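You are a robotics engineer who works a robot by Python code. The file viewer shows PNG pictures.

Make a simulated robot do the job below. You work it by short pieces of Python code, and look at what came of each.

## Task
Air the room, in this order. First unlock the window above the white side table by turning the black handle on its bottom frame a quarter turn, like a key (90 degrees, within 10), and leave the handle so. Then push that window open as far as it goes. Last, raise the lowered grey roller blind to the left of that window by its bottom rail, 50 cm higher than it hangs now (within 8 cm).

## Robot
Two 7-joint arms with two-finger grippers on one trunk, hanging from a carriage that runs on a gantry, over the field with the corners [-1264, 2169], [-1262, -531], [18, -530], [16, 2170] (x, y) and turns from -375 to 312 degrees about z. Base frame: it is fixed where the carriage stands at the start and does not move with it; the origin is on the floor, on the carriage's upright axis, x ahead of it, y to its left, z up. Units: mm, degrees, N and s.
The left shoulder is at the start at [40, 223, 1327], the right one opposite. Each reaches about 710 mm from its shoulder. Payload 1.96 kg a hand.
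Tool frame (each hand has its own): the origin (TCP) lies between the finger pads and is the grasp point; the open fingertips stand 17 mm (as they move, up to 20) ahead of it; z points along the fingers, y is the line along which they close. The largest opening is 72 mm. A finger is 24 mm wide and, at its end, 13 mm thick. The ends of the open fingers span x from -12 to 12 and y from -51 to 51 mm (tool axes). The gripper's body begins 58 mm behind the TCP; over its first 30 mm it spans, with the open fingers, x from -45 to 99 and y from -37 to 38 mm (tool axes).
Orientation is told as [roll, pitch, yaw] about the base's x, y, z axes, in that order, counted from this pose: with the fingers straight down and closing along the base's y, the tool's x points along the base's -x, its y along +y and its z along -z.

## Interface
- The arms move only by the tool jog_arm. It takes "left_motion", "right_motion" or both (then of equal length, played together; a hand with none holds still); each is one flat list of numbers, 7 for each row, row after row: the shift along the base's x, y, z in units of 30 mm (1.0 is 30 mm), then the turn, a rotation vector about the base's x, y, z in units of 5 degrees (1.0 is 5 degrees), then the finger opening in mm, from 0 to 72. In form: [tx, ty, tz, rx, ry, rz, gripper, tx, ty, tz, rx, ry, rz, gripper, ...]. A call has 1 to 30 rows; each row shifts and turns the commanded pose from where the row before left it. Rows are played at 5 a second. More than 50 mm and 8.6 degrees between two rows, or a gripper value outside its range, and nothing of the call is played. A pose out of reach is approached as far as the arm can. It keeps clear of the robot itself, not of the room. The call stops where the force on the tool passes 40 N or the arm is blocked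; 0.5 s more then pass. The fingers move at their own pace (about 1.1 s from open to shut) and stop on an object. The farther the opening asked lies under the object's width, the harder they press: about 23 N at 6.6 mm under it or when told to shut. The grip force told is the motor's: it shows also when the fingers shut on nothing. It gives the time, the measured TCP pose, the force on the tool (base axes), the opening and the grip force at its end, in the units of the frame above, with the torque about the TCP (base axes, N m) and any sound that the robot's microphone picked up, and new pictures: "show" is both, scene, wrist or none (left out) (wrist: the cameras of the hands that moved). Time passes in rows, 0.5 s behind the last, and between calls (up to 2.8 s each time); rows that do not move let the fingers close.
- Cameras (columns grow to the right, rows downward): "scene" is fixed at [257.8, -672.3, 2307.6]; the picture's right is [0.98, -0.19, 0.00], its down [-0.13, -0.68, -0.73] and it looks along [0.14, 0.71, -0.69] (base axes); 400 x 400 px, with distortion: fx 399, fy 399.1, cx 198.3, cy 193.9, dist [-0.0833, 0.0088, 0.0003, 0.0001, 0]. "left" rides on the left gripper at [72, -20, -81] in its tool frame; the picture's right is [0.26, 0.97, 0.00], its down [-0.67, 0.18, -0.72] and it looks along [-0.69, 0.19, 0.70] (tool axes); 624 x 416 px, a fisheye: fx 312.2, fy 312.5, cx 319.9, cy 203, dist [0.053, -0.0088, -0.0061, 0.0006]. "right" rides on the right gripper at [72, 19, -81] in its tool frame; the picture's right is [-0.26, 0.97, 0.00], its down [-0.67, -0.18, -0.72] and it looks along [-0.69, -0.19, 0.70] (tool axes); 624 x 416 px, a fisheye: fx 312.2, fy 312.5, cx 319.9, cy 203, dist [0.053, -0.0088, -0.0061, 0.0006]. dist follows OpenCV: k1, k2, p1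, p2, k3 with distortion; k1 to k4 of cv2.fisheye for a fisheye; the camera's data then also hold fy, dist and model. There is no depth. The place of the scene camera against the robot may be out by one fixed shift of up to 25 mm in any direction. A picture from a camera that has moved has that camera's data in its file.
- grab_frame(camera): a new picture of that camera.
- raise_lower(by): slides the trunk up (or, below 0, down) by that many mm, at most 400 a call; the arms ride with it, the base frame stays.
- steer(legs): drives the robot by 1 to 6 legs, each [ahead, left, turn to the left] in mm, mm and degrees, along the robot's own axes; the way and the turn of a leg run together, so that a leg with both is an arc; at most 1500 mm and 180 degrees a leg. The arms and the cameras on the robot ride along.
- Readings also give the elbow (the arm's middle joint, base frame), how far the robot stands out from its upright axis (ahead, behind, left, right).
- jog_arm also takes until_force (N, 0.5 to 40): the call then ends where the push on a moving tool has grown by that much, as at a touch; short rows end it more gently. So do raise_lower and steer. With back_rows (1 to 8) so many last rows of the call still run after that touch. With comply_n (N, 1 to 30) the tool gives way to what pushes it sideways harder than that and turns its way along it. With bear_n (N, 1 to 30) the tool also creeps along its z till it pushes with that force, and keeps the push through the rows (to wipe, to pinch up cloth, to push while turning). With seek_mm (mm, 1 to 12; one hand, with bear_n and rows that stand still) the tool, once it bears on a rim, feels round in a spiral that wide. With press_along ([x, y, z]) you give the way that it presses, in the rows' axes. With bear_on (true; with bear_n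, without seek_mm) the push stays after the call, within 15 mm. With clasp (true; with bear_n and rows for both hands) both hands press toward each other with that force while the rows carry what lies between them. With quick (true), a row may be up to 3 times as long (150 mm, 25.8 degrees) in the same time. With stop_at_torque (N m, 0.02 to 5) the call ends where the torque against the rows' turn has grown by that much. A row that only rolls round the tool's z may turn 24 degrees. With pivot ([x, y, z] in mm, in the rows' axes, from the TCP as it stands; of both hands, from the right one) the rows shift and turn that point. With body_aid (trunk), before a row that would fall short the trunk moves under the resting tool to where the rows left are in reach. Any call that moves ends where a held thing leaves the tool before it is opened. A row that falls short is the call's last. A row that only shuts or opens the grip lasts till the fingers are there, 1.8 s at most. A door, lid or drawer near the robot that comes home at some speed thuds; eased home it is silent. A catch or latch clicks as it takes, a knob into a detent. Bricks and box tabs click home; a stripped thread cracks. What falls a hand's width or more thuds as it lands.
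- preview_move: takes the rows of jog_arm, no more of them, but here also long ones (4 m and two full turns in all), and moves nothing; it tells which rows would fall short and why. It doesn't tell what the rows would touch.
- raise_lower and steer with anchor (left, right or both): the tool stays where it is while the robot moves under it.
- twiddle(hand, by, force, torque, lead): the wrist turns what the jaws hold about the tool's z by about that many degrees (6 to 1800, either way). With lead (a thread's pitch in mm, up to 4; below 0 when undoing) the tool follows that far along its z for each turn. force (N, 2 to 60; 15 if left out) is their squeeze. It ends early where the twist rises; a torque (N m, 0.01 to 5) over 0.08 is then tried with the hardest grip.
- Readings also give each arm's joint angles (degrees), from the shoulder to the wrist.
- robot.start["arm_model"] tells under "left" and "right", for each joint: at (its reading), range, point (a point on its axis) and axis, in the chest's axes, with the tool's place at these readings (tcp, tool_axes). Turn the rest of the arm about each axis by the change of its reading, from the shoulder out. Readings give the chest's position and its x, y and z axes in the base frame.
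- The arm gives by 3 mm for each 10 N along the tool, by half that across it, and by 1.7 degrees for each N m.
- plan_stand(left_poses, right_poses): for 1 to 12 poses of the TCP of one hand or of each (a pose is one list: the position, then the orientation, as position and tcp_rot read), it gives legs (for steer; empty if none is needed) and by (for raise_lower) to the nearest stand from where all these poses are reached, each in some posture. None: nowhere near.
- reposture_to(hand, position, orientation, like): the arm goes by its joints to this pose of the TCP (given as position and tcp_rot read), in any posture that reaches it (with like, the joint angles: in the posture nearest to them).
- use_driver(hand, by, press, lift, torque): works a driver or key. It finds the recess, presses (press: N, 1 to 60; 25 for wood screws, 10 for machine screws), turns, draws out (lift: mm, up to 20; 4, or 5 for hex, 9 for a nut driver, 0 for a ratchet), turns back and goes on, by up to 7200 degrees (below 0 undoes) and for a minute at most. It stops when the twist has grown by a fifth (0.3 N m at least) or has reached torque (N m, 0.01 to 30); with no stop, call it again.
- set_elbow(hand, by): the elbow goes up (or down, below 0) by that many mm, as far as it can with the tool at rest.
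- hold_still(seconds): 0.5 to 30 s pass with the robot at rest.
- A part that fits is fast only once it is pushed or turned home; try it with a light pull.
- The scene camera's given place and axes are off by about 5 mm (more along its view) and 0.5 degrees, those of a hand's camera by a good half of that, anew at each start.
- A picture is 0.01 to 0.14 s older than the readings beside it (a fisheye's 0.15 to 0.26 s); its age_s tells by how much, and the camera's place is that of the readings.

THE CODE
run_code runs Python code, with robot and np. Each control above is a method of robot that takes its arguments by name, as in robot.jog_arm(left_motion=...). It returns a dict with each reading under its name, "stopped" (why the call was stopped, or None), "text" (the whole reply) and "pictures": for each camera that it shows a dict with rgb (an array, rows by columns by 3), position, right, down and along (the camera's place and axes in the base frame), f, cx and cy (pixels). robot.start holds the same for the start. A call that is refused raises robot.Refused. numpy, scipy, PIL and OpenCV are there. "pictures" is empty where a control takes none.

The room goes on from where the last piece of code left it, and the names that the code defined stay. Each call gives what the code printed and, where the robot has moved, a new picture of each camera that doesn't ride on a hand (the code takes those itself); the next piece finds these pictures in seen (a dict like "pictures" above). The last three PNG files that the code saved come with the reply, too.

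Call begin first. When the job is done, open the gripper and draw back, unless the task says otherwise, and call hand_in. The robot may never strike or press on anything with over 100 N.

Request:
begin()

```text
The code runs in /workdir/runs/start0.
time: 0.0
left_position: [399.3, 251.6, 999.6]
left_tcp_rot: [0.0, 0.0, -0.1]
left_force: [-0.3, -0.1, 0.6]
left_moment: [0.03, 0.01, -0.01]
left_opening: 71.6
left_grasp_force: 0.0
left_joint angles: [117.4, 4.9, -1.1, 98.1, 1.4, -19.2, -5.3]
left_elbow: [282.8, 247.0, 1419.9]
right_position: [367.4, -30.8, 1000.5]
right_tcp_rot: [-0.1, -0.2, 0.0]
right_force: [-1.0, 0.0, -0.7]
right_moment: [0.04, 0.02, -0.01]
right_opening: 71.8
right_grasp_force: 0.1
right_joint angles: [111.5, -12.3, 33.6, 91.1, 28.7, -19.9, 13.7]
right_elbow: [281.6, -151.1, 1395.8]
trunk travel left (down, up): [-650.0, 190.0]
robot x, y, heading: [-0.7, -3.5, -0.0]
stands out: [444.0, 94.0, 303.0, 283.0]
chest position: [-0.0, 1.2, 1326.7]
chest axes: [[1.0, 0.0, 0.0], [0.0, 1.0, 0.0], [0.0, 0.0, 1.0]]
at 0 s; pictures: scene
```

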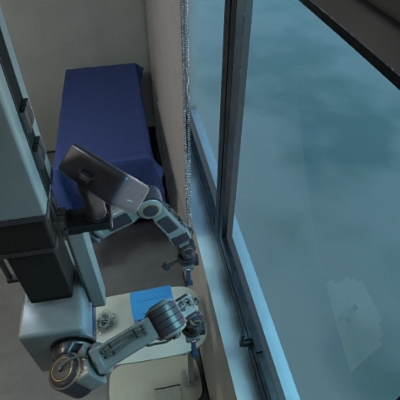

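```python
from PIL import Image
import json
print({k:(v if k not in('pictures','text') else None) for k,v in robot.start.items()})
def save(p,name,s=2):
    im=Image.fromarray(p['rgb']); im=im.resize((int(im.width*s),int(im.height*s)),Image.LANCZOS); im.save(name)
P={}
for c in ['scene','left','right']:
    r=robot.grab_frame(camera=c)
    p=r['pictures'][c]; P[c]=p
    print(c,{k:v for k,v in p.items() if k!='rgb'})
    save(p,c+'.png',2.5 if c=='scene' else 1.6)
```

```text
{'stopped': None, 'text': None, 'time': 0.0, 'left_position': [399.3, 251.6, 999.6], 'left_tcp_rot': [0.0, 0.0, -0.1], 'left_force': [-0.3, -0.1, 0.6], 'left_moment': [0.03, 0.01, -0.01], 'left_opening': 71.6, 'left_grasp_force': 0.0, 'left_joint angles': [117.4, 4.9, -1.1, 98.1, 1.4, -19.2, -5.3], 'left_elbow': [282.8, 247.0, 1419.9], 'right_position': [367.4, -30.8, 1000.5], 'right_tcp_rot': [-0.1, -0.2, 0.0], 'right_force': [-1.0, 0.0, -0.7], 'right_moment': [0.04, 0.02, -0.01], 'right_opening': 71.8, 'right_grasp_force': 0.1, 'right_joint angles': [111.5, -12.3, 33.6, 91.1, 28.7, -19.9, 13.7], 'right_elbow': [281.6, -151.1, 1395.8], 'trunk travel left (down, up)': [-650.0, 190.0], 'robot x, y, heading': [-0.7, -3.5, -0.0], 'stands out': [444.0, 94.0, 303.0, 283.0], 'chest position': [-0.0, 1.2, 1326.7], 'chest axes': [[1.0, 0.0, 0.0], [0.0, 1.0, 0.0], [0.0, 0.0, 1.0]], 'pictures': None, 'arm_model': {'left': {'at': [117.44, 4.89, -1.1, 98.11, 1.36, -19.21, -5.29], 'range': [[-66.0, 170.0], [-23.0, 147.0], [-147.0, 147.0], [2.0, 144.0], [-84.0, 84.0], [-115.0, 115.0], [-172.0, 172.0]], 'point': [[40.0, 157.9, 0.0], [40.0, 222.7, 0.0], [109.1, 229.3, 35.9], [283.2, 245.4, 95.0], [376.6, 249.2, -88.4], [399.3, 251.3, -154.0], [399.3, 251.3, -209.0]], 'axis': [[0.0, -1.0, 0.0], [-0.4608, 0.0, 0.8875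], [-0.8843, -0.0852, -0.4592], [-0.0844, 0.9962, -0.0223], [0.9402, 0.087, 0.3292], [0.0922, -0.9957, -0.0001], [-0.0001, -0.0001, 1.0]], 'slides': [False, False, False, False, False, False, False], 'tcp': [399.4, 251.3, -327.0], 'tool_axes': [[-1.0, 0.0, -0.0001], [0.0, 1.0, 0.0001], [0.0001, 0.0001, -1.0]]}, 'right': {'at': [111.45, -12.29, 33.64, 91.13, 28.66, -19.85, 13.73], 'range': [[-66.0, 170.0], [-23.0, 147.0], [-147.0, 147.0], [2.0, 144.0], [-84.0, 84.0], [-115.0, 115.0], [-172.0, 172.0]], 'point': [[40.0, -157.9, 0.0], [40.0, -222.7, 0.0], [111.1, -206.0, 28.0], [282.4, -152.2, 70.4], [343.8, -36.4, -88.4], [366.8, -30.8, -153.6], [366.9, -30.8, -208.6]], 'axis': [[0.0, -1.0, 0.0], [0.3658, 0.0, -0.9307], [0.9094, 0.2129, 0.3574], [-0.3676, 0.8135, 0.4507], [-0.913, -0.2236, -0.3412], [0.2378, -0.9713, 0.0001], [0.0016, 0.0003, -1.0]], 'slides': [False, False, False, False, False, False, False], 'tcp': [367.1, -30.7, -326.6], 'tool_axes': [[-1.0, -0.0005, -0.0016], [-0.0005, 1.0, 0.0003], [0.0016, 0.0003, -1.0]]}}}
scene {'position': array([ 257.8, -672.3, 2307.6]), 'right': array([ 0.9825, -0.1863,  0.    ]), 'down': array([-0.1283, -0.6764, -0.7253]), 'along': array([ 0.1351,  0.7126, -0.6885]), 'f': 399.0, 'cx': 198.3, 'cy': 193.9, 'fy': 399.1, 'dist': array([-0.0833,  0.0088,  0.0003,  0.0001,  0.    ]), 'model': 'radial', 'age_s': 0.088}
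left {'position': array([ 328.4,  232. , 1080.1]), 'right': array([-0.2624,  0.965 ,  0.0014]), 'down': array([0.6727, 0.1819, 0.7172]), 'along': array([ 0.6918,  0.1892, -0.6968]), 'f': 312.2, 'cx': 319.9, 'cy': 203.0, 'fy': 312.5, 'dist': array([ 0.053 , -0.0088, -0.0061,  0.0006]), 'model': 'fisheye', 'age_s': 0.211}
right {'position': array([ 295.2,  -10.7, 1079.9]), 'right': array([2.622e-01, 9.650e-01, 6.000e-04]), 'down': array([ 0.674 , -0.1837,  0.7155]), 'along': array([ 0.6906, -0.1873, -0.6986]), 'f': 312.2, 'cx': 319.9, 'cy': 203.0, 'fy': 312.5, 'dist': array([ 0.053 , -0.0088, -0.0061,  0.0006]), 'model': 'fisheye', 'age_s': 0.259}
at 0 s; pictures: scene.png, left.png, right.png
```

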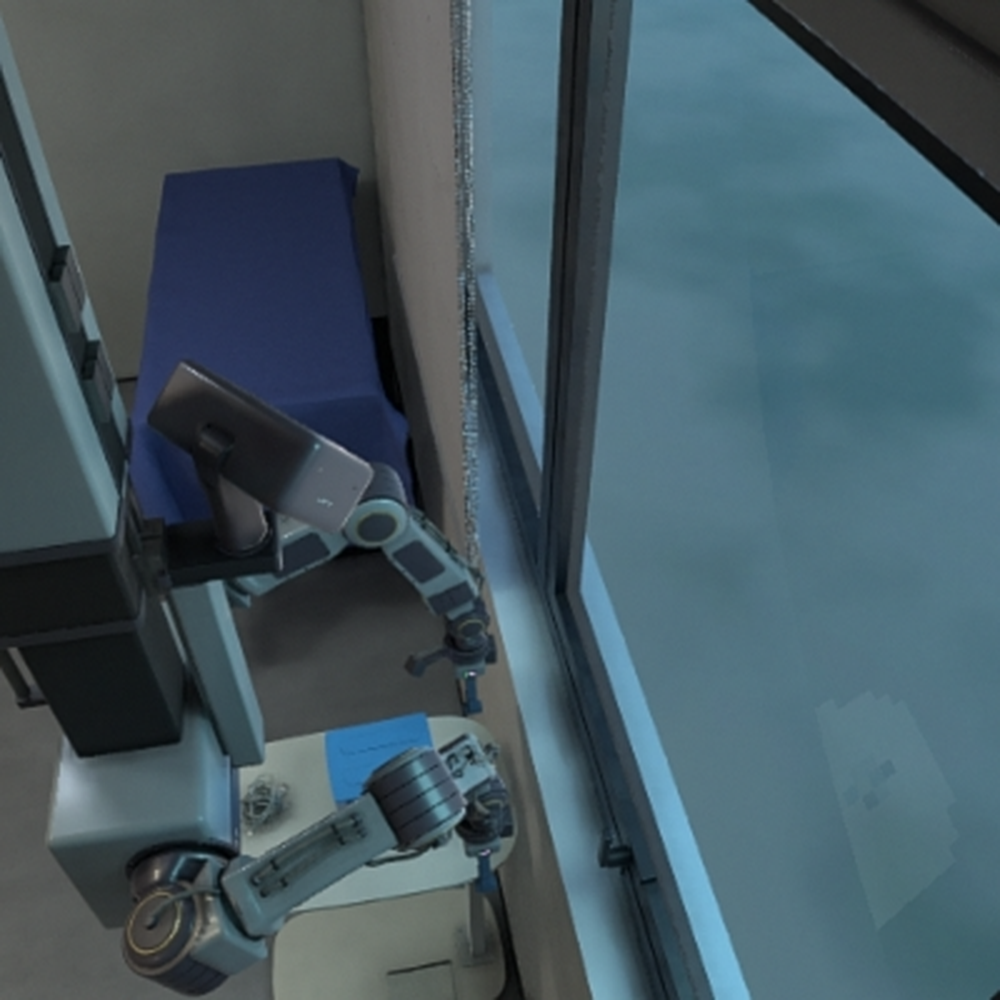

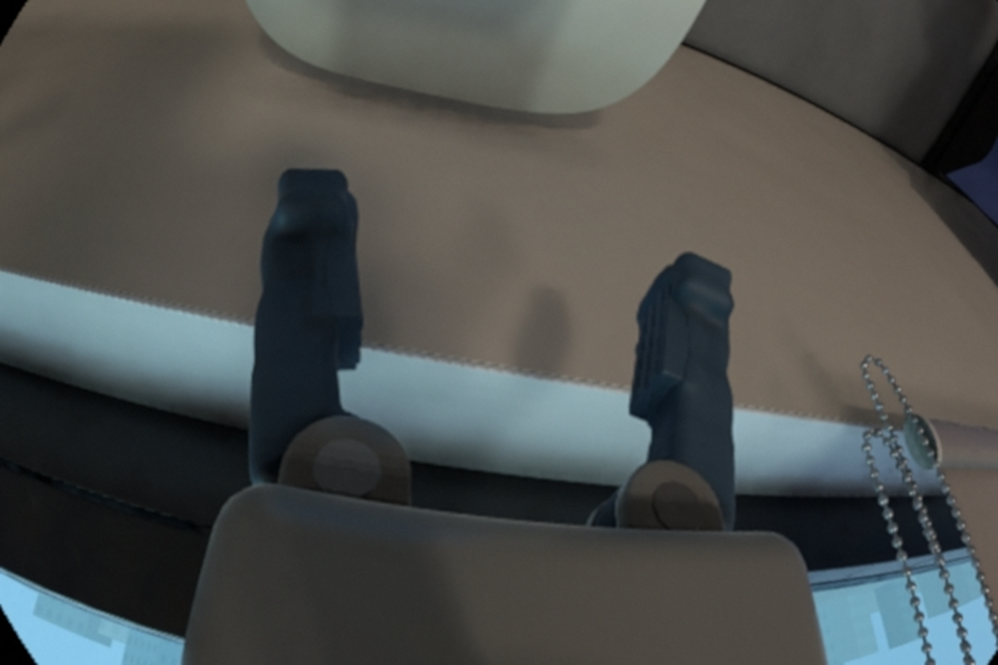

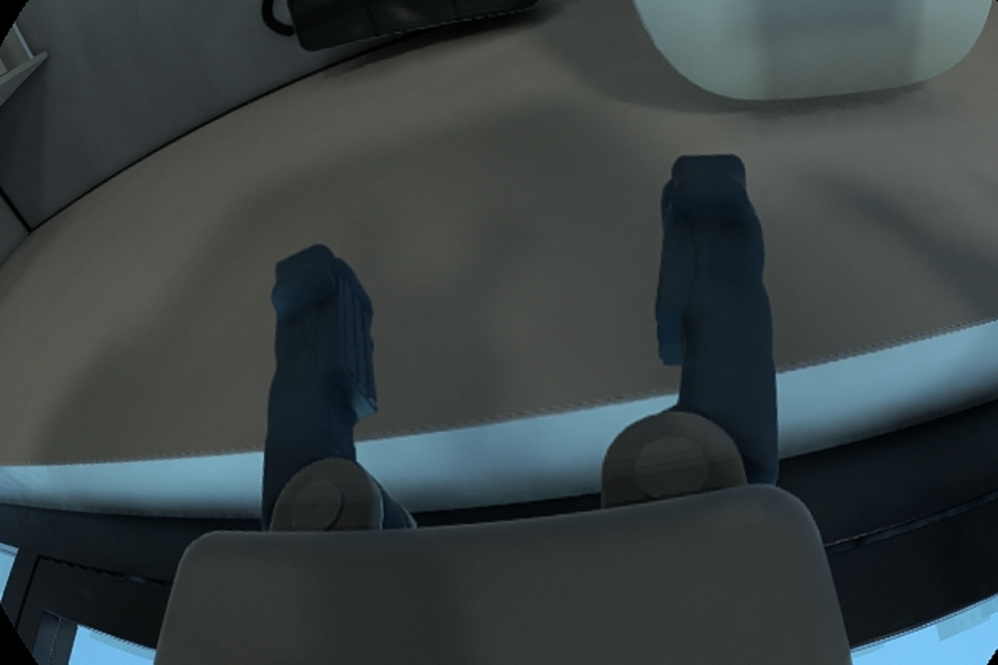

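```python
import cv2
from scipy.spatial.transform import Rotation as Rot
def ray(p,u,v):
    K=np.array([[p['f'],0,p['cx']],[0,p['fy'],p['cy']],[0,0,1.]])
    pt=np.array([[[u,v]]],float)
    if p['model']=='fisheye':
        xd=np.array([(u-p['cx'])/p['f'],(v-p['cy'])/p['fy']]); td=np.linalg.norm(xd); t=td; k=p['dist']
        for i in range(30):
            t-= (t*(1+k[0]*t**2+k[1]*t**4+k[2]*t**6+k[3]*t**8)-td)/(1+3*k[0]*t**2+5*k[1]*t**4+7*k[2]*t**6+9*k[3]*t**8)
        c=np.array([*(xd/max(td,1e-9)*np.sin(t)),np.cos(t)])
    else:
        x=cv2.undistortPoints(pt,K,np.array(p['dist'],float))[0,0]; c=np.array([x[0],x[1],1])
    d=c[0]*np.array(p['right'])+c[1]*np.array(p['down'])+c[2]*np.array(p['along'])
    return np.array(p['position'],float),d/np.linalg.norm(d)
def proj(p,X):
    X=np.atleast_2d(np.array(X,float))-np.array(p['position'])
    c=np.stack([X@p['right'],X@p['down'],X@p['along']],1); k=p['dist']
    if p['model']=='fisheye':
        r=np.hypot(c[:,0],c[:,1]); t=np.arctan2(r,c[:,2]); td=t*(1+k[0]*t**2+k[1]*t**4+k[2]*t**6+k[3]*t**8)
        xy=c[:,:2]/np.maximum(r,1e-9)[:,None]*td[:,None]
    else:
        xy=c[:,:2]/c[:,2:]; r2=(xy**2).sum(1); xy=xy*(1+k[0]*r2+k[1]*r2**2)[:,None]
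    return np.stack([xy[:,0]*p['f']+p['cx'],xy[:,1]*p['fy']+p['cy']],1)
def hit(p,u,v,ax,val):
    o,d=ray(p,u,v); return o+d*(val-o[ax])/d[ax]
def tri(obs):
    A=np.zeros((3,3));b=np.zeros(3);rs=[]
    for p,u,v in obs:
        o,d=ray(p,u,v);M=np.eye(3)-np.outer(d,d);A+=M;b+=M@o;rs.append((o,M))
    X=np.linalg.solve(A,b);return X,[round(float(np.linalg.norm(M@(X-o))),1) for o,M in rs]
def crop(p,box,name,s=6,gam=1.0):
    a=(255*(p['rgb']/255.)**gam).astype(np.uint8)
    im=Image.fromarray(a).crop(box); im=im.resize((im.width*s,im.height*s),Image.BICUBIC); im.save(name)
R0=np.diag([-1.,1,-1])
def toR(rpy): return Rot.from_euler('xyz',rpy,degrees=True).as_matrix()@R0
def torpy(R): return Rot.from_matrix(R@R0.T).as_euler('xyz',degrees=True)
np.set_printoptions(precision=1,suppress=True)
crop(P['scene'],(200,290,300,390),'c.png',9,0.6)
for x in (500,550,600,650): print(hit(P['scene'],245,340,0,x))
# sill edge
for uv in [(1000/2.5*0.59,399),(203,265)]:
    print([hit(P['scene'],*uv,2,z) for z in (950,1000,1050)])
for c,pts in (('left',[(0,270),(500,366),(850,420)]),('right',[(0,467),(500,420),(990,322)])):
    for u,v in pts:
        print(c,[hit(P[c],u/1.6,v/1.6,0,x) for x in (460,480,500)])
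```

```text
[ 500.  -149.9 1170.9]
[550.  -42.1 936.2]
[600.   65.8 701.5]
[650.  173.6 466.8]
[array([ 464.1, -242.2,  950. ]), array([ 456.5, -258. , 1000. ]), array([ 448.9, -273.9, 1050. ])]
[array([463.2, 306.2, 950. ]), array([ 455.7,  270.1, 1000. ]), array([ 448.1,  234.1, 1050. ])]
left [array([460. ,  56.4, 970.8]), array([480. ,  29.7, 954.1]), array([500. ,   3. , 937.5])]
left [array([460. , 263.7, 968.8]), array([480. , 268.5, 951.8]), array([500. , 273.3, 934.9])]
left [array([460. , 438.1, 968.8]), array([480. , 469.5, 951.9]), array([500. , 500.8, 935. ])]
right [array([ 460. , -527. ,  968.7]), array([ 480. , -589.6,  955.2]), array([ 500. , -652.3,  941.7])]
right [array([460. , -60.5, 966.3]), array([480. , -66.5, 952.5]), array([500. , -72.5, 938.8])]
right [array([460. , 163.7, 967.7]), array([480. , 184.9, 954.1]), array([500. , 206.1, 940.5])]
at 0 s; pictures: c.png
```

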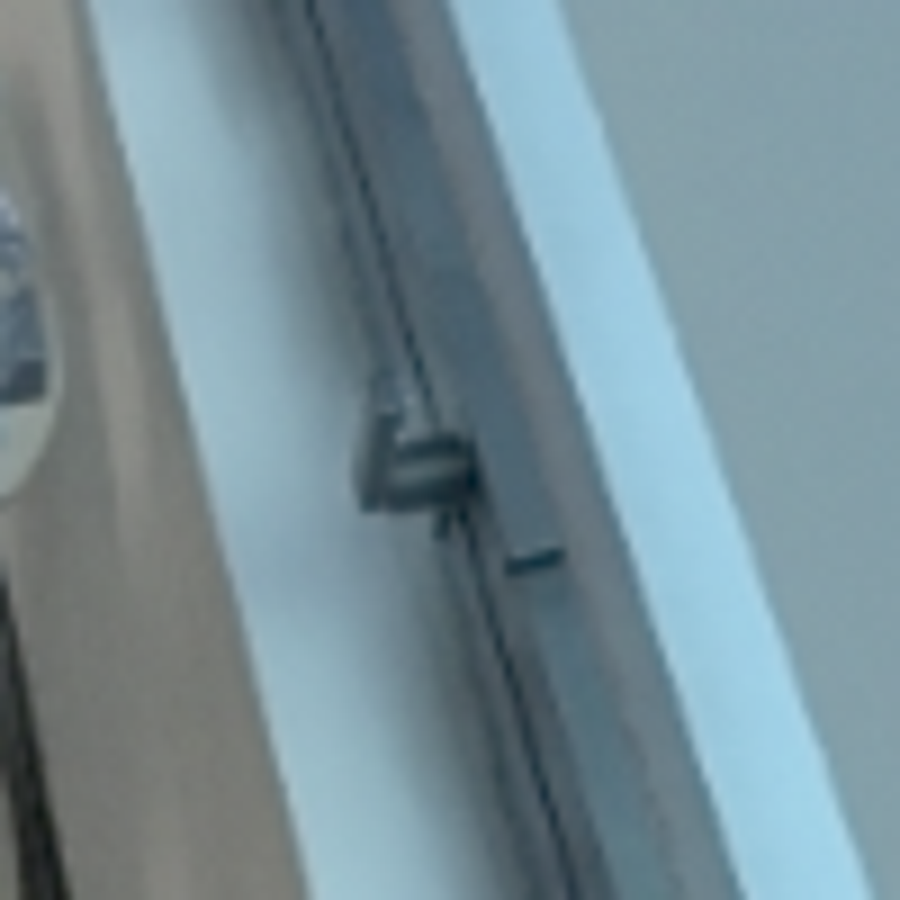

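```python
S={}
def upd(r,pr=True):
    S.update({k:v for k,v in r.items() if k not in('pictures','text')})
    if pr: print(r['text'])
    return r
r=upd(robot.steer(legs=[[-350,0,0]]))
```

```text
time: 2.5
left_position: [50.1, 251.4, 1000.3]
left_tcp_rot: [0.0, 0.0, -0.2]
left_force: [0.2, -0.4, 0.6]
left_moment: [-0.01, 0.0, 0.02]
left_opening: 71.6
left_grasp_force: 0.1
left_joint angles: [117.4, 4.9, -1.1, 98.1, 1.4, -19.2, -5.3]
left_elbow: [-64.4, 243.3, 1424.3]
right_position: [18.7, -31.3, 999.0]
right_tcp_rot: [-0.1, -0.2, -0.1]
right_force: [-0.8, 0.0, -0.9]
right_moment: [-0.02, -0.02, 0.0]
right_opening: 71.8
right_grasp_force: 0.0
right_joint angles: [111.5, -12.3, 33.6, 91.1, 28.7, -19.9, 13.7]
right_elbow: [-64.4, -151.6, 1398.0]
trunk travel left (down, up): [-650.0, 190.0]
robot x, y, heading: [-348.7, 0.6, -0.2]
stands out: [444.0, 94.0, 303.0, 283.0]
chest position: [-348.8, 0.1, 1327.6]
chest axes: [[1.0, -0.0015, -0.0002], [0.0015, 1.0, 0.0], [0.0002, 0.0, 1.0]]
at 2 s; pictures: scene
```

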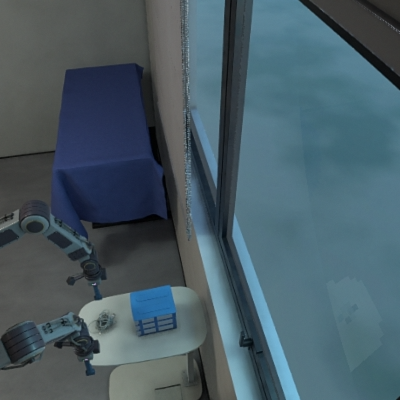

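```python
def pose(h): return np.array(S[h+'_position'],float),toR(S[h+'_tcp_rot'])
G={'left':72,'right':72}
def rows_to(h,pos=None,R=None,g=None,step=25,astep=6,n=None):
    p0,Rc=pose(h)
    dp=np.zeros(3) if pos is None else np.array(pos,float)-p0
    rv=np.zeros(3) if R is None else Rot.from_matrix(R@Rc.T).as_rotvec(degrees=True)
    if n is None: n=int(max(1,np.ceil(np.linalg.norm(dp)/step),np.ceil(np.linalg.norm(rv)/astep)))
    if g is not None: G[h]=g
    return [*(dp/n/30),*(rv/n/5),G[h]]*n
def fl(x): return [float(v) for v in x]
def brief(r,h):
    print('t',r['time'],'stop:',r['stopped'],'|',h,r[h+'_position'],r[h+'_tcp_rot'],'F',r[h+'_force'],'M',r[h+'_moment'],'open',r[h+'_opening'],'gf',r[h+'_grasp_force'],'J',r[h+'_joint angles'],'elb',r[h+'_elbow'])
    known=('time','left_','right_','trunk travel','robot x','stands out','chest')
    for l in r['text'].split('\n'):
        if l and not l.startswith(known): print('   >>',l)
def go(h,pos=None,R=None,g=None,step=25,astep=6,n=None,**kw):
    rows=rows_to(h,pos,R,g,step,astep,n)
    r=robot.jog_arm(**{h+'_motion':fl(rows)},**kw); upd(r,False); brief(r,h); return r
def prev(h,pos=None,R=None,**k):
    r=robot.preview_move(**{h+'_motion':fl(rows_to(h,pos,R,**k))}); print(r['text']); return r
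def look(c,name=None,s=1.6,gam=0.7,rot=0):
    p=robot.grab_frame(camera=c)['pictures'][c]
    a=(255*(p['rgb']/255.)**gam).astype(np.uint8)
    im=Image.fromarray(a); im=im.resize((int(im.width*s),int(im.height*s)),Image.LANCZOS)
    if rot: im=im.rotate(rot,expand=True)
    im.save((name or c)+'.png'); return p
go('left',[100,280,1150],toR([0,-45,0]))
go('right',[100,-120,1150],toR([0,-45,0]))
L1=look('left');R1=look('right')
```

```text
t 4.6 stop: None | left [101.7, 279.9, 1149.7] [0.3, -44.8, -0.3] F [1.0, 0.7, 0.3] M [-0.03, 0.0, 0.0] open 71.6 gf 0.1 J [145.0, 12.4, -8.1, 124.5, -6.2, 24.4, -16.3] elb [-138.5, 280.5, 1520.2]
   >> left joints allow a turn about the tool's z of: [170.0, -210.0]
t 6.8 stop: None | right [99.3, -122.1, 1152.2] [0.0, -45.0, 0.1] F [-0.4, 0.3, -0.7] M [-0.03, 0.0, -0.02] open 71.8 gf 0.0 J [139.2, -1.3, 29.1, 120.7, 31.4, 22.5, 16.6] elb [-120.5, -201.8, 1512.3]
   >> right joints allow a turn about the tool's z of: [170.0, -100.0]
at 7 s; pictures: scene, left.png, right.png
```

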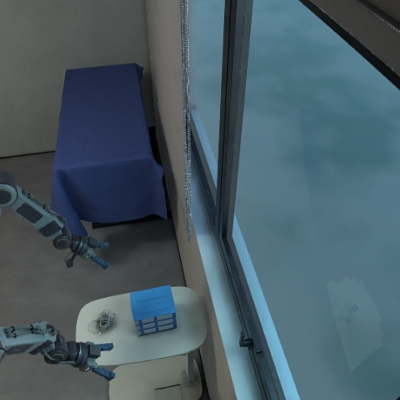

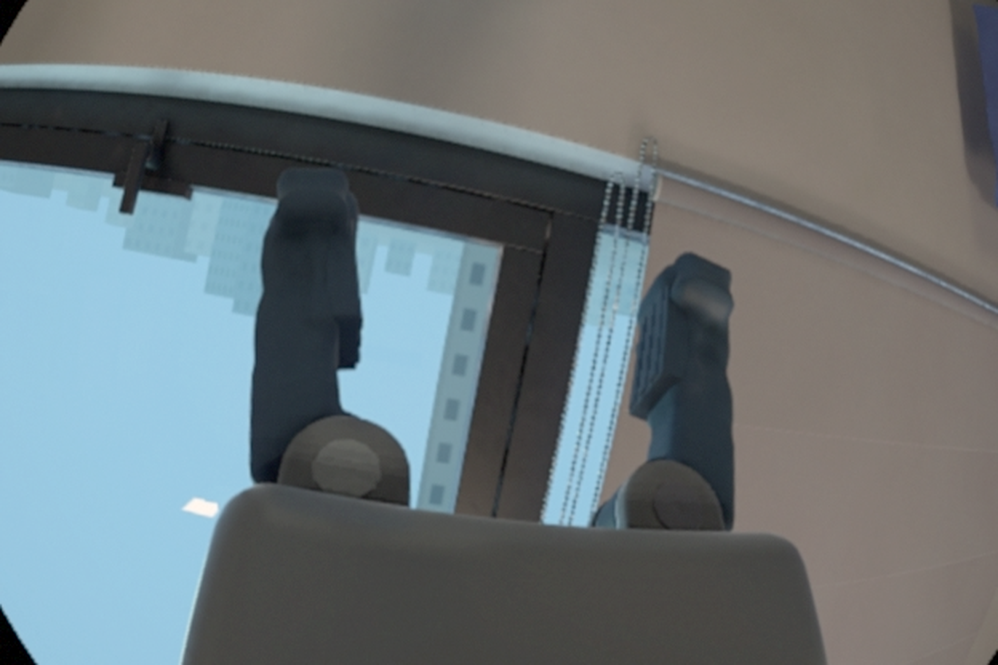

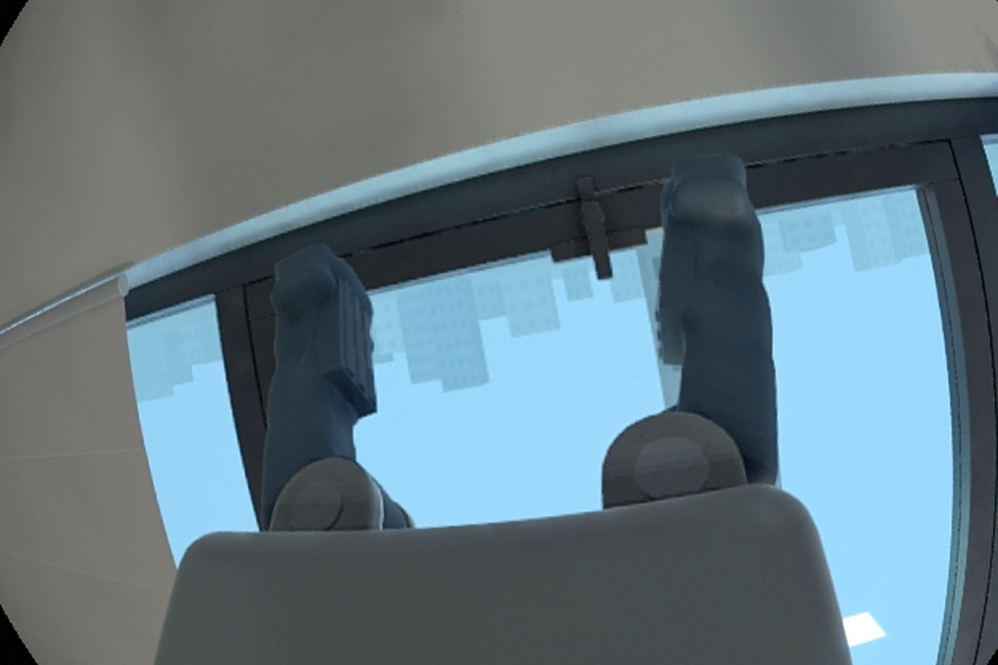

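```python
crop(L1,(50,55,140,145),'a.png',9,0.5)
crop(R1,(325,95,415,185),'b.png',9,0.5)
print(tri([(L1,126/1.6,212/1.6),(R1,605/1.6,278/1.6)]))
print(tri([(L1,163/1.6,120/1.6),(R1,584/1.6,177/1.6)]))
```

```text
(array([ 514.4,  -92.4, 1116.7]), [6.4, 6.4])
(array([540.9, -91.8, 999.5]), [6.3, 6.3])
at 7 s; pictures: a.png, b.png
```

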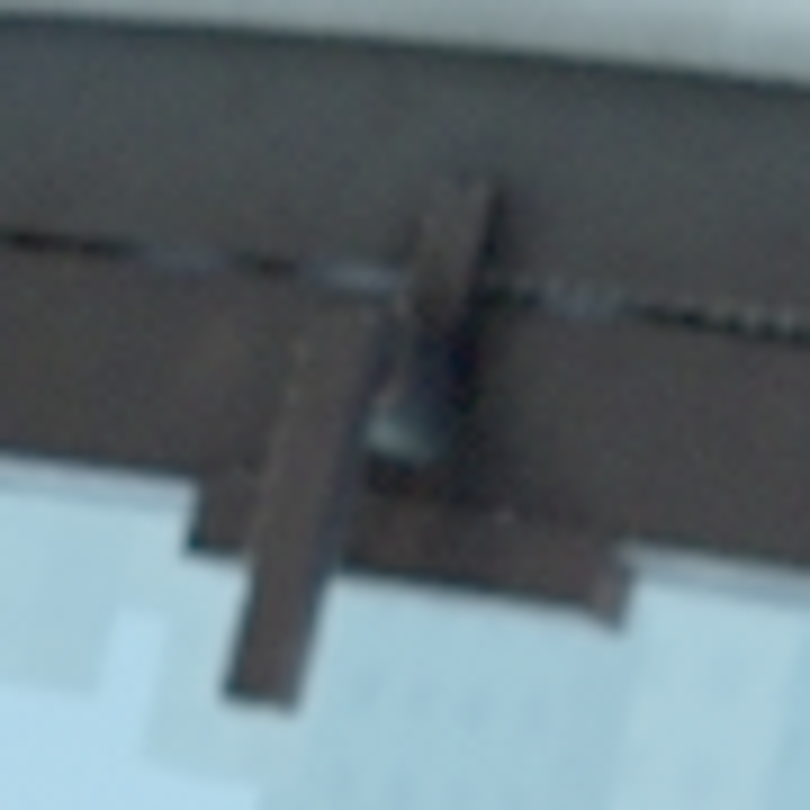

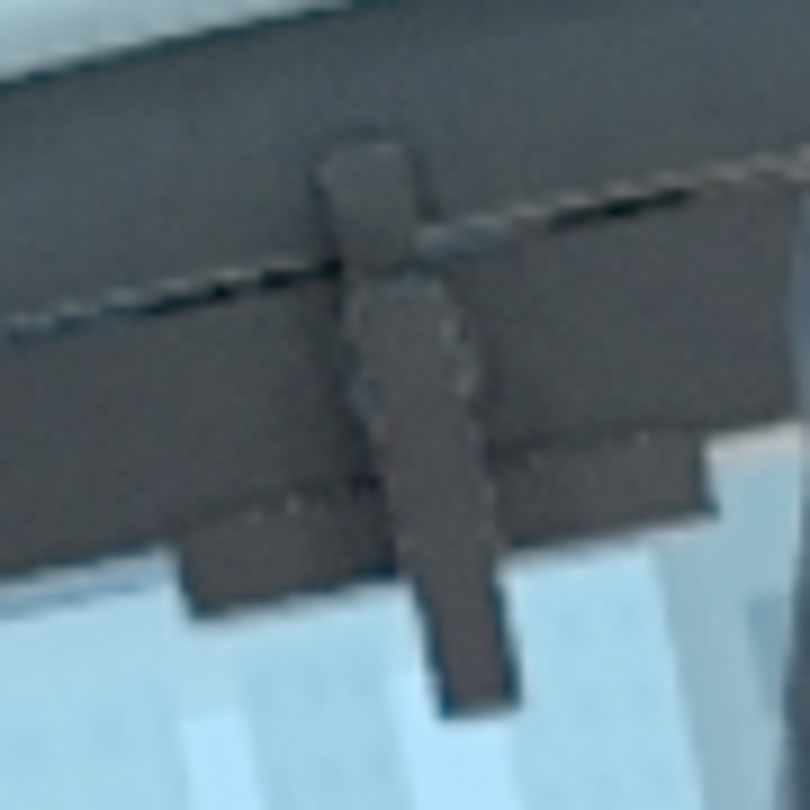

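```python
r=upd(robot.steer(legs=[[150,0,0]]),False); brief(r,'right')
go('right',[400,-110,1090],toR([0,-45,0]))
R2=look('right','a',gam=0.55,rot=180)
go('right',[400,-230,1090],toR([0,-45,20]))
R3=look('right','b',gam=0.55,rot=180)
go('right',[400,10,1090],toR([0,-45,-10]))
R4=look('right','c',gam=0.55,rot=180)
```

```text
t 8.3 stop: None | right [248.9, -120.8, 1152.4] [0.0, -45.0, 0.1] F [1.1, 0.1, 0.5] M [-0.02, 0.01, -0.02] open 71.8 gf 0.1 J [139.2, -1.3, 29.2, 120.7, 31.5, 22.5, 16.7] elb [24.4, -202.3, 1506.0]
t 10.3 stop: None | right [397.8, -110.1, 1090.8] [-0.1, -44.8, 0.2] F [0.2, 0.0, 0.6] M [-0.01, -0.01, -0.01] open 71.8 gf 0.0 J [111.0, -6.9, 20.0, 70.2, 20.9, 5.2, -0.3] elb [90.1, -183.0, 1395.8]
   >> right joints allow a turn about the tool's z of: [300.0, -190.0]
t 11.9 stop: None | right [402.5, -228.0, 1088.6] [0.1, -44.9, 19.9] F [-1.0, -0.4, 0.5] M [-0.01, -0.02, 0.0] open 71.8 gf 0.1 J [111.5, 13.5, 5.2, 71.0, -13.8, -1.5, -29.1] elb [84.2, -281.5, 1394.6]
   >> right joints allow a turn about the tool's z of: [290.0, -210.0]
t 16.3 stop: None | right [398.6, 10.2, 1090.9] [0.0, -45.1, -10.0] F [0.0, 0.9, -0.7] M [0.01, -0.01, 0.01] open 71.8 gf 0.1 J [73.4, -13.8, 112.8, 30.1, 34.1, 56.0, -79.7] elb [81.2, -135.3, 1267.1]
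   >> right joints allow a turn about the tool's z of: [330.0, -110.0]
at 16 s; pictures: scene, a.png, b.png, c.png
```

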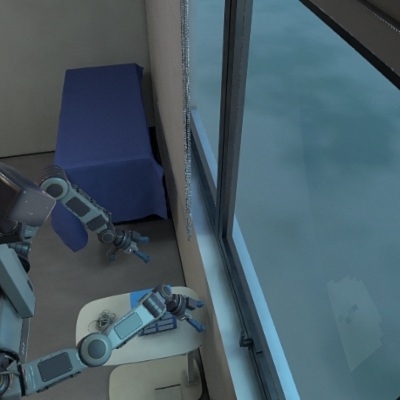

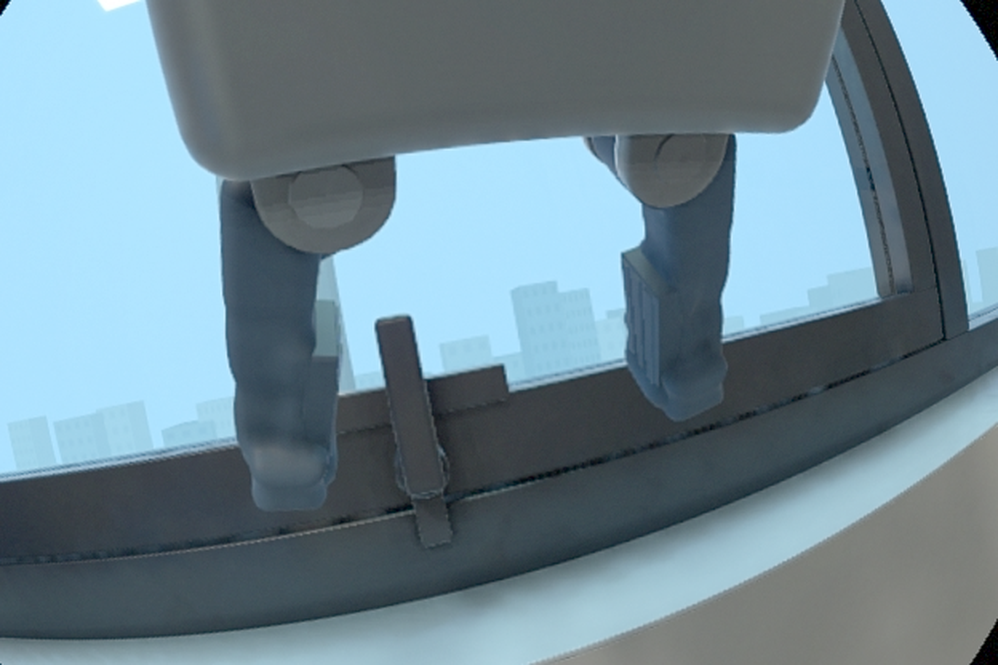

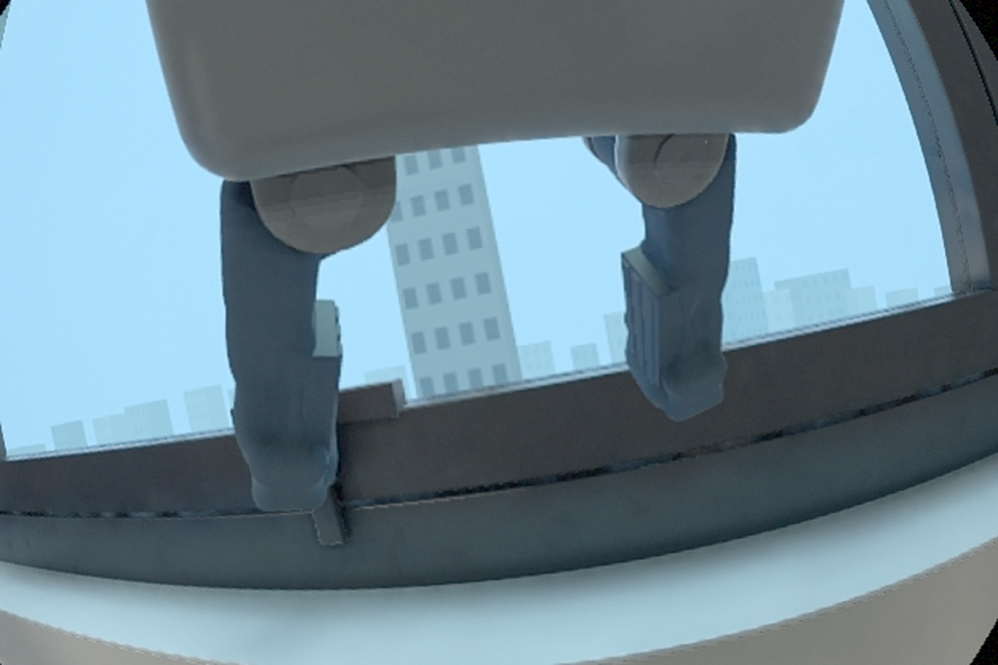

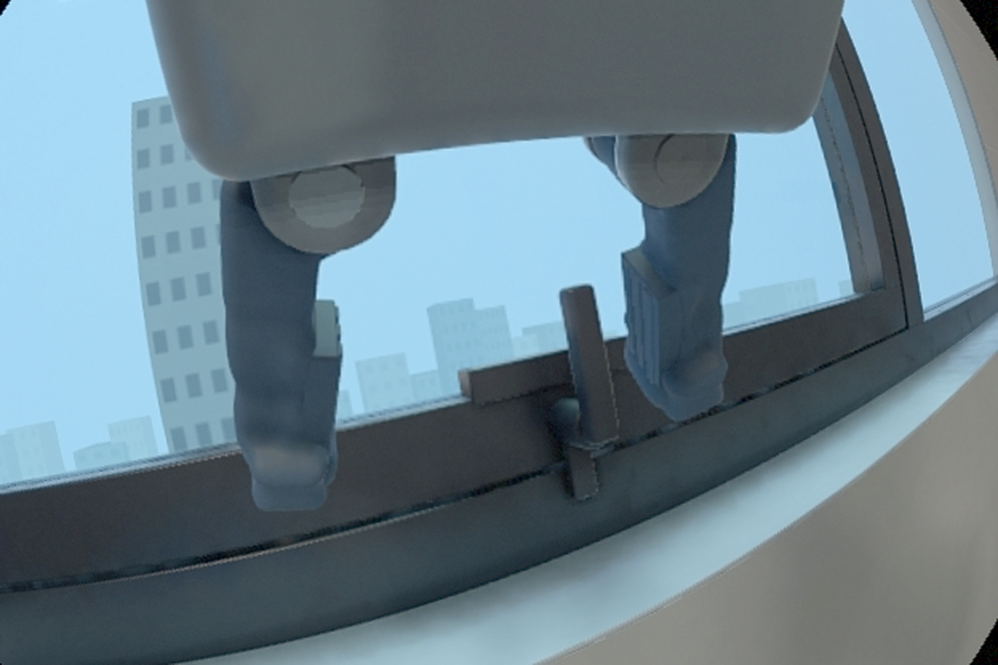

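```python
go('right',[400,-200,1090],toR([0,-45,38]))
R5=look('right','d',gam=0.55,rot=180)
from PIL import ImageDraw
def zoom(p,c,half,name,s=8,gam=0.5,pts=None,tick=10):
    u0,v0=int(c[0]-half),int(c[1]-half)
    a=(255*(p['rgb']/255.)**gam).astype(np.uint8)
    im=Image.fromarray(a).crop((u0,v0,u0+2*half,v0+2*half)).resize((2*half*s,2*half*s),Image.BICUBIC)
    d=ImageDraw.Draw(im)
    for u in range((u0//tick+1)*tick,u0+2*half,tick):
        x=(u-u0+.5)*s; d.line([(x,0),(x,10)],fill='yellow'); d.text((x+2,10),str(u),fill='yellow')
    for v in range((v0//tick+1)*tick,v0+2*half,tick):
        y=(v-v0+.5)*s; d.line([(0,y),(10,y)],fill='yellow'); d.text((12,y-5),str(v),fill='yellow')
    if pts is not None:
        for u,v in proj(p,pts):
            x,y=(u-u0+.5)*s,(v-v0+.5)*s; d.ellipse([x-3,y-3,x+3,y+3],outline='red')
    im.save(name); print(name,'origin',u0,v0,'scale',s)
for p,n in((R2,'a.png'),(R4,'b.png'),(R5,'c.png')):
    zoom(p,proj(p,[520,-92,1060])[0],85,n,s=5)
```

```text
t 18.7 stop: None | right [401.4, -201.6, 1090.0] [0.0, -45.5, 38.0] F [0.6, 0.4, 0.0] M [-0.02, -0.03, -0.01] open 71.8 gf 0.1 J [75.4, 34.6, 104.2, 56.1, 45.3, -3.4, -112.2] elb [62.0, -351.4, 1274.0]
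   >> right joints allow a turn about the tool's z of: [310.0, -330.0]
a.png origin 279 62 scale 5
b.png origin 166 87 scale 5
c.png origin 277 67 scale 5
at 19 s; pictures: scene, a.png, b.png, c.png
```

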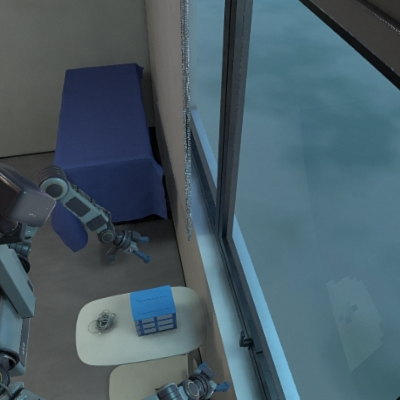

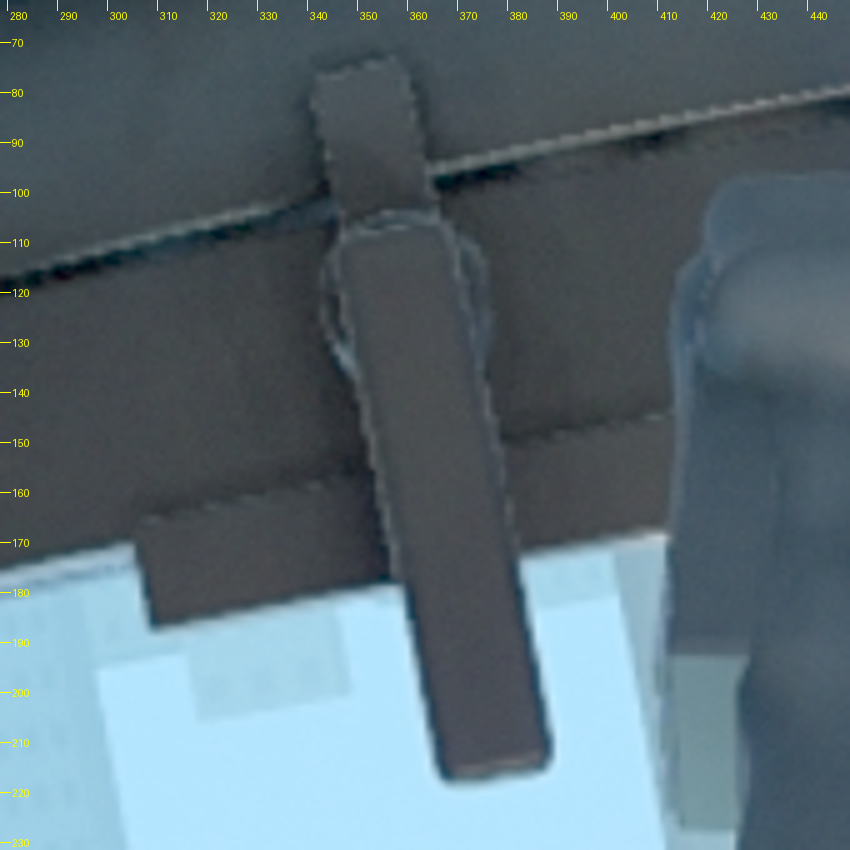

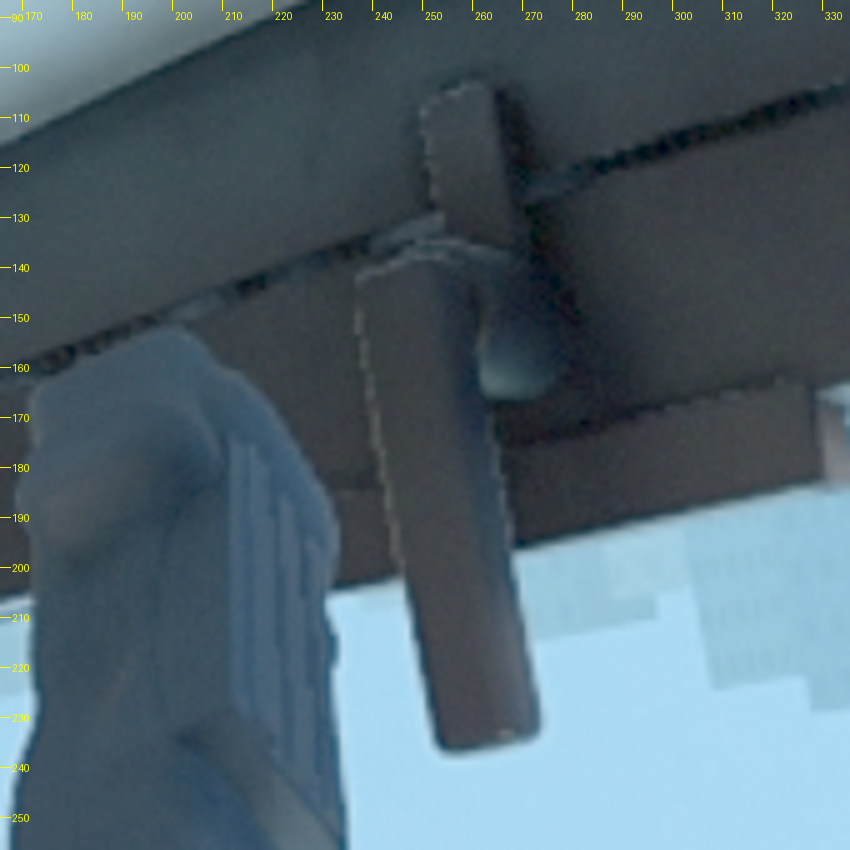

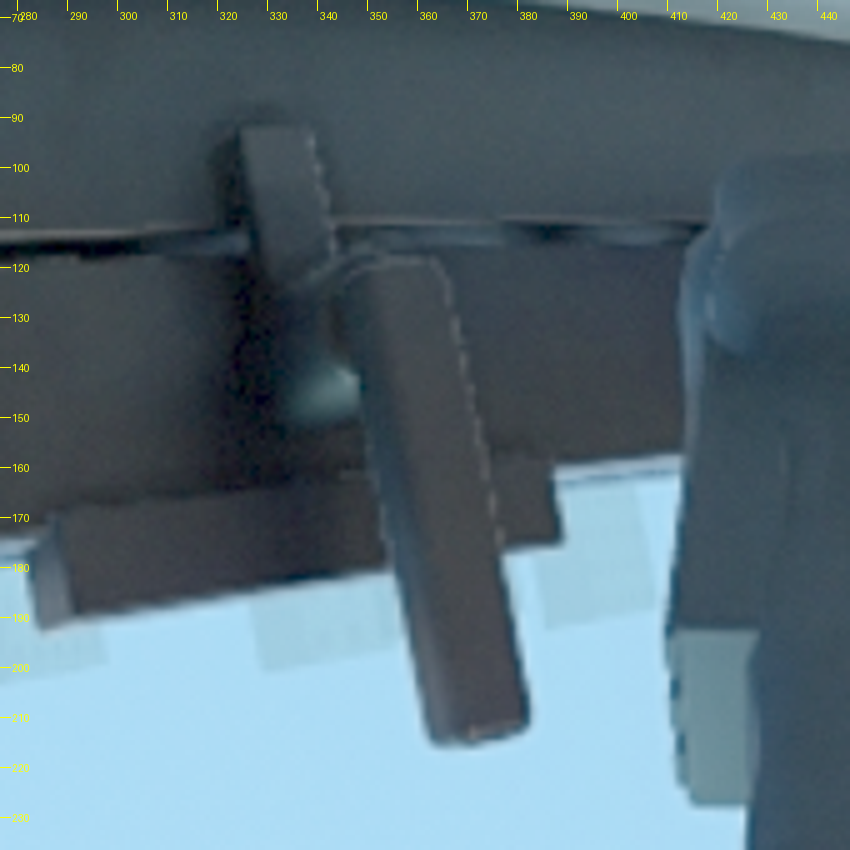

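```python
def z2(o,x,y,s=5): return (o[0]+x/s-.5,o[1]+y/s-.5)
oa,ob,oc=(279,62),(166,87),(277,67)
def T(a,b,c): return tri([(R2,*z2(oa,*a)),(R4,*z2(ob,*b)),(R5,*z2(oc,*c))])
print('lever top front',T((497,778),(478,750),(490,738)))
print('lever bottom front',T((393,228),(395,268),(405,260)))
print('tongue bottom',T((357,64),(455,90),(278,128)))
print('pad -y top',tri([(R2,*z2(oa,152,630)),(R5,*z2(oc,72,622))]))
print('pad +y top',tri([(R4,*z2(ob,822,482)),(R5,*z2(oc,564,542))]))
print('pad -y bot',tri([(R2,*z2(oa,138,522)),(R5,*z2(oc,63,515))]))
for x in (500,505,510):
    print(x,[hit(R2,*z2(oa,*q),0,x) for q in [(323,300),(491,300),(400,210),(436,760),(552,750)]])
```

```text
lever top front (array([ 518.2,  -92.6, 1113.4]), [1.5, 1.0, 0.5])
lever bottom front (array([ 516.9,  -91.7, 1030.7]), [1.4, 1.3, 0.2])
tongue bottom (array([547.2, -91.6, 992.2]), [2.1, 0.5, 1.6])
pad -y top (array([ 558.5, -147.2, 1079.6]), [1.1, 1.1])
pad +y top (array([ 555. ,  -37.1, 1080.5]), [0.2, 0.2])
pad -y bot (array([ 556.9, -145.8, 1060.7]), [1.3, 1.3])
500 [array([ 500. , -102.6, 1042.2]), array([ 500. ,  -80.1, 1047. ]), array([ 500. ,  -89.7, 1031.9]), array([ 500. ,  -99.5, 1106.9]), array([ 500. ,  -83.9, 1108.3])]
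505 [array([ 505. , -102.9, 1040.9]), array([ 505. ,  -79.9, 1045.9]), array([ 505. ,  -89.7, 1030.4]), array([ 505. ,  -99.7, 1107.1]), array([ 505. ,  -83.7, 1108.6])]
510 [array([ 510. , -103.3, 1039.6]), array([ 510. ,  -79.7, 1044.7]), array([ 510. ,  -89.7, 1028.9]), array([ 510. ,  -99.9, 1107.4]), array([ 510. ,  -83.6, 1108.9])]
at 19 s; pictures: none, as the robot has not moved
```

```python
def tri_xz(obs):
    A=np.zeros((2,2));b=np.zeros(2);rs=[]
    for p,u,v in obs:
        o,d=ray(p,u,v);o=o[[0,2]];d=d[[0,2]];d/=np.linalg.norm(d);M=np.eye(2)-np.outer(d,d);A+=M;b+=M@o;rs.append((o,M))
    X=np.linalg.solve(A,b);return X,[round(float(np.linalg.norm(M@(X-o))),1) for o,M in rs]
def ur(x,y): return (624-x/1.6-.5,416-y/1.6-.5)
print('sill edge',tri_xz([(P['right'],500/1.6,420/1.6),(R2,*ur(540,662)),(R1,560/1.6,124/1.6)]))
print('sill back',tri_xz([(P['right'],500/1.6,507/1.6),(R2,*ur(500,580)),(R1,560/1.6,152/1.6)]))
go('left',[130,200,1130],toR([0,-45,-35]))
go('right',[300,-150,1120],toR([0,-60,0]))
r=upd(robot.steer(legs=[[160,0,0]]),False); brief(r,'right');brief(r,'left')
prev('right',[420,-92,1090],toR([0,-89.9,0]))
```

```text
sill edge (array([445.3, 976.1]), [0.3, 0.2, 0.0])
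sill back (array([504., 984.]), [0.8, 0.5, 0.3])
t 20.4 stop: None | left [144.6, 210.6, 1133.1] [0.0, -44.7, -30.3] F [0.2, 0.0, -0.5] M [-0.02, -0.05, 0.01] open 71.6 gf 0.1 J [143.8, 15.0, -21.8, 143.9, -41.9, 24.9, -66.8] elb [7.9, 300.4, 1510.6]
   >> left hand out of reach, approached as far as the arm can: row 6 (row 6: joint 4 at its end (1 is at the shoulder); short by 19.0 mm and 5.0 degrees)
   >> left joints allow a turn about the tool's z of: [100.0, -240.0]
t 22.4 stop: None | right [301.5, -151.0, 1119.9] [-0.3, -59.7, 0.1] F [1.5, 0.2, 0.2] M [-0.03, -0.02, -0.01] open 71.8 gf 0.0 J [56.6, 42.9, 111.7, 111.6, 30.9, 67.0, -77.3] elb [17.0, -381.6, 1218.9]
   >> right joints allow a turn about the tool's z of: [350.0, -200.0]
t 24.1 stop: None | right [460.5, -153.2, 1119.5] [-0.4, -59.7, 0.1] F [-0.9, 0.0, -0.4] M [0.01, -0.07, 0.02] open 71.8 gf 0.1 J [56.6, 43.0, 111.7, 111.7, 31.0, 67.0, -77.3] elb [177.0, -385.3, 1222.7]
t 24.1 stop: None | left [307.1, 209.1, 1133.4] [0.2, -44.9, -30.5] F [0.7, -0.1, -0.2] M [0.0, 0.01, 0.01] open 71.6 gf 0.1 J [143.9, 14.9, -21.8, 143.8, -41.9, 24.8, -66.6] elb [169.5, 301.5, 1513.4]
every row is in reach
at 24 s; pictures: scene
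```

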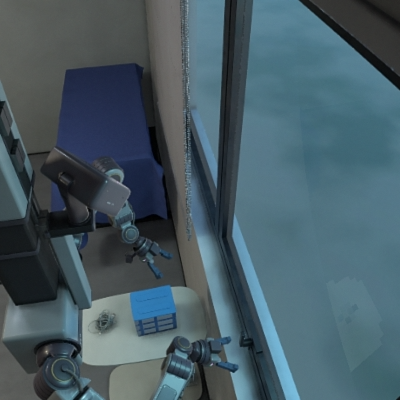

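```python
def Rfwd(roll): # tool z=+x ; roll about +x from camera-down
    return Rot.from_rotvec([roll,0,0],degrees=True).as_matrix()@toR([0,-90,0])
def pose(h):
    return np.array(S[h+'_position'],float),toR(S[h+'_tcp_rot'])
go('right',[410,-100,1110],Rfwd(0))
for sg in (1,-1):
    for tot in (180,270):
        n=int(tot/10)
        r=robot.preview_move(right_motion=fl([0,0,0,sg*2,0,0,72]*n)); print(sg*tot,r['text'])
```

```text
t 25.8 stop: None | right [410.5, -99.9, 1112.5] [54.2, -89.8, -54.1] F [0.4, -0.1, 0.5] M [0.03, -0.01, 0.0] open 71.8 gf 0.1 J [101.4, -10.2, 7.1, 108.4, -54.4, 103.6, -58.5] elb [254.4, -173.7, 1352.7]
   >> right joints allow a turn about the tool's z of: [240.0, -180.0]
180 every row is in reach
270 right hand would fall short: row 25, 26, 27 (row 25: joint 2, 5, 7 at its end (1 is at the shoulder); short by 1.0 mm and 4.0 degrees; another posture of the arm reaches the last pose; with body_aid the robot looks for a place from which the rows are in reach)
-180 every row is in reach
-270 right hand would fall short: row 19, 20, 21, 22, 23, 24, 25, 26, 27 (row 19: joint 5, 7 at its end (1 is at the shoulder); short by 1.0 mm and 4.0 degrees; another posture of the arm reaches the last pose; with body_aid the robot looks for a place from which the rows are in reach)
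at 26 s; pictures: scene
```

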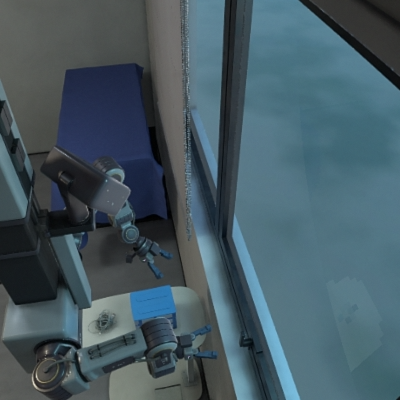

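```python
print('table',[hit(P['left'],560/1.6,113/1.6,0,x) for x in (400,420,440)],[hit(seen['scene'],77,335,2,z) for z in (600,700,800)])
go('right',[410,-95,1090],Rfwd(90),astep=8)
go('right',[430,-92,1075],Rfwd(180),astep=8)
R6=look('right',gam=0.55); L2=look('left',gam=0.55,rot=180)
```

```text
table [array([400. , 272.5, 879.9]), array([420. , 283.9, 824. ]), array([440. , 295.2, 768.1])] [array([-129.4,  274.9,  600. ]), array([-106.7,  219.5,  700. ]), array([-84.1, 164. , 800. ])]
t 28.8 stop: None | right [411.2, -94.3, 1086.9] [89.8, 0.1, -89.9] F [0.4, -0.3, 0.0] M [0.0, -0.02, 0.04] open 71.8 gf 0.1 J [95.2, -12.2, 4.8, 102.3, -58.1, 104.5, 29.0] elb [258.8, -167.0, 1327.4]
   >> right joints allow a turn about the tool's z of: [150.0, -280.0]
t 31.7 stop: None | right [428.8, -90.7, 1074.4] [93.5, 89.8, -86.7] F [-0.5, 0.0, 0.2] M [0.03, -0.02, 0.0] open 71.8 gf 0.0 J [90.7, -9.6, 5.9, 94.0, -65.8, 100.6, 108.5] elb [254.0, -179.0, 1303.3]
   >> right joints allow a turn about the tool's z of: [70.0, -360.0]
at 32 s; pictures: scene, right.png, left.png
```

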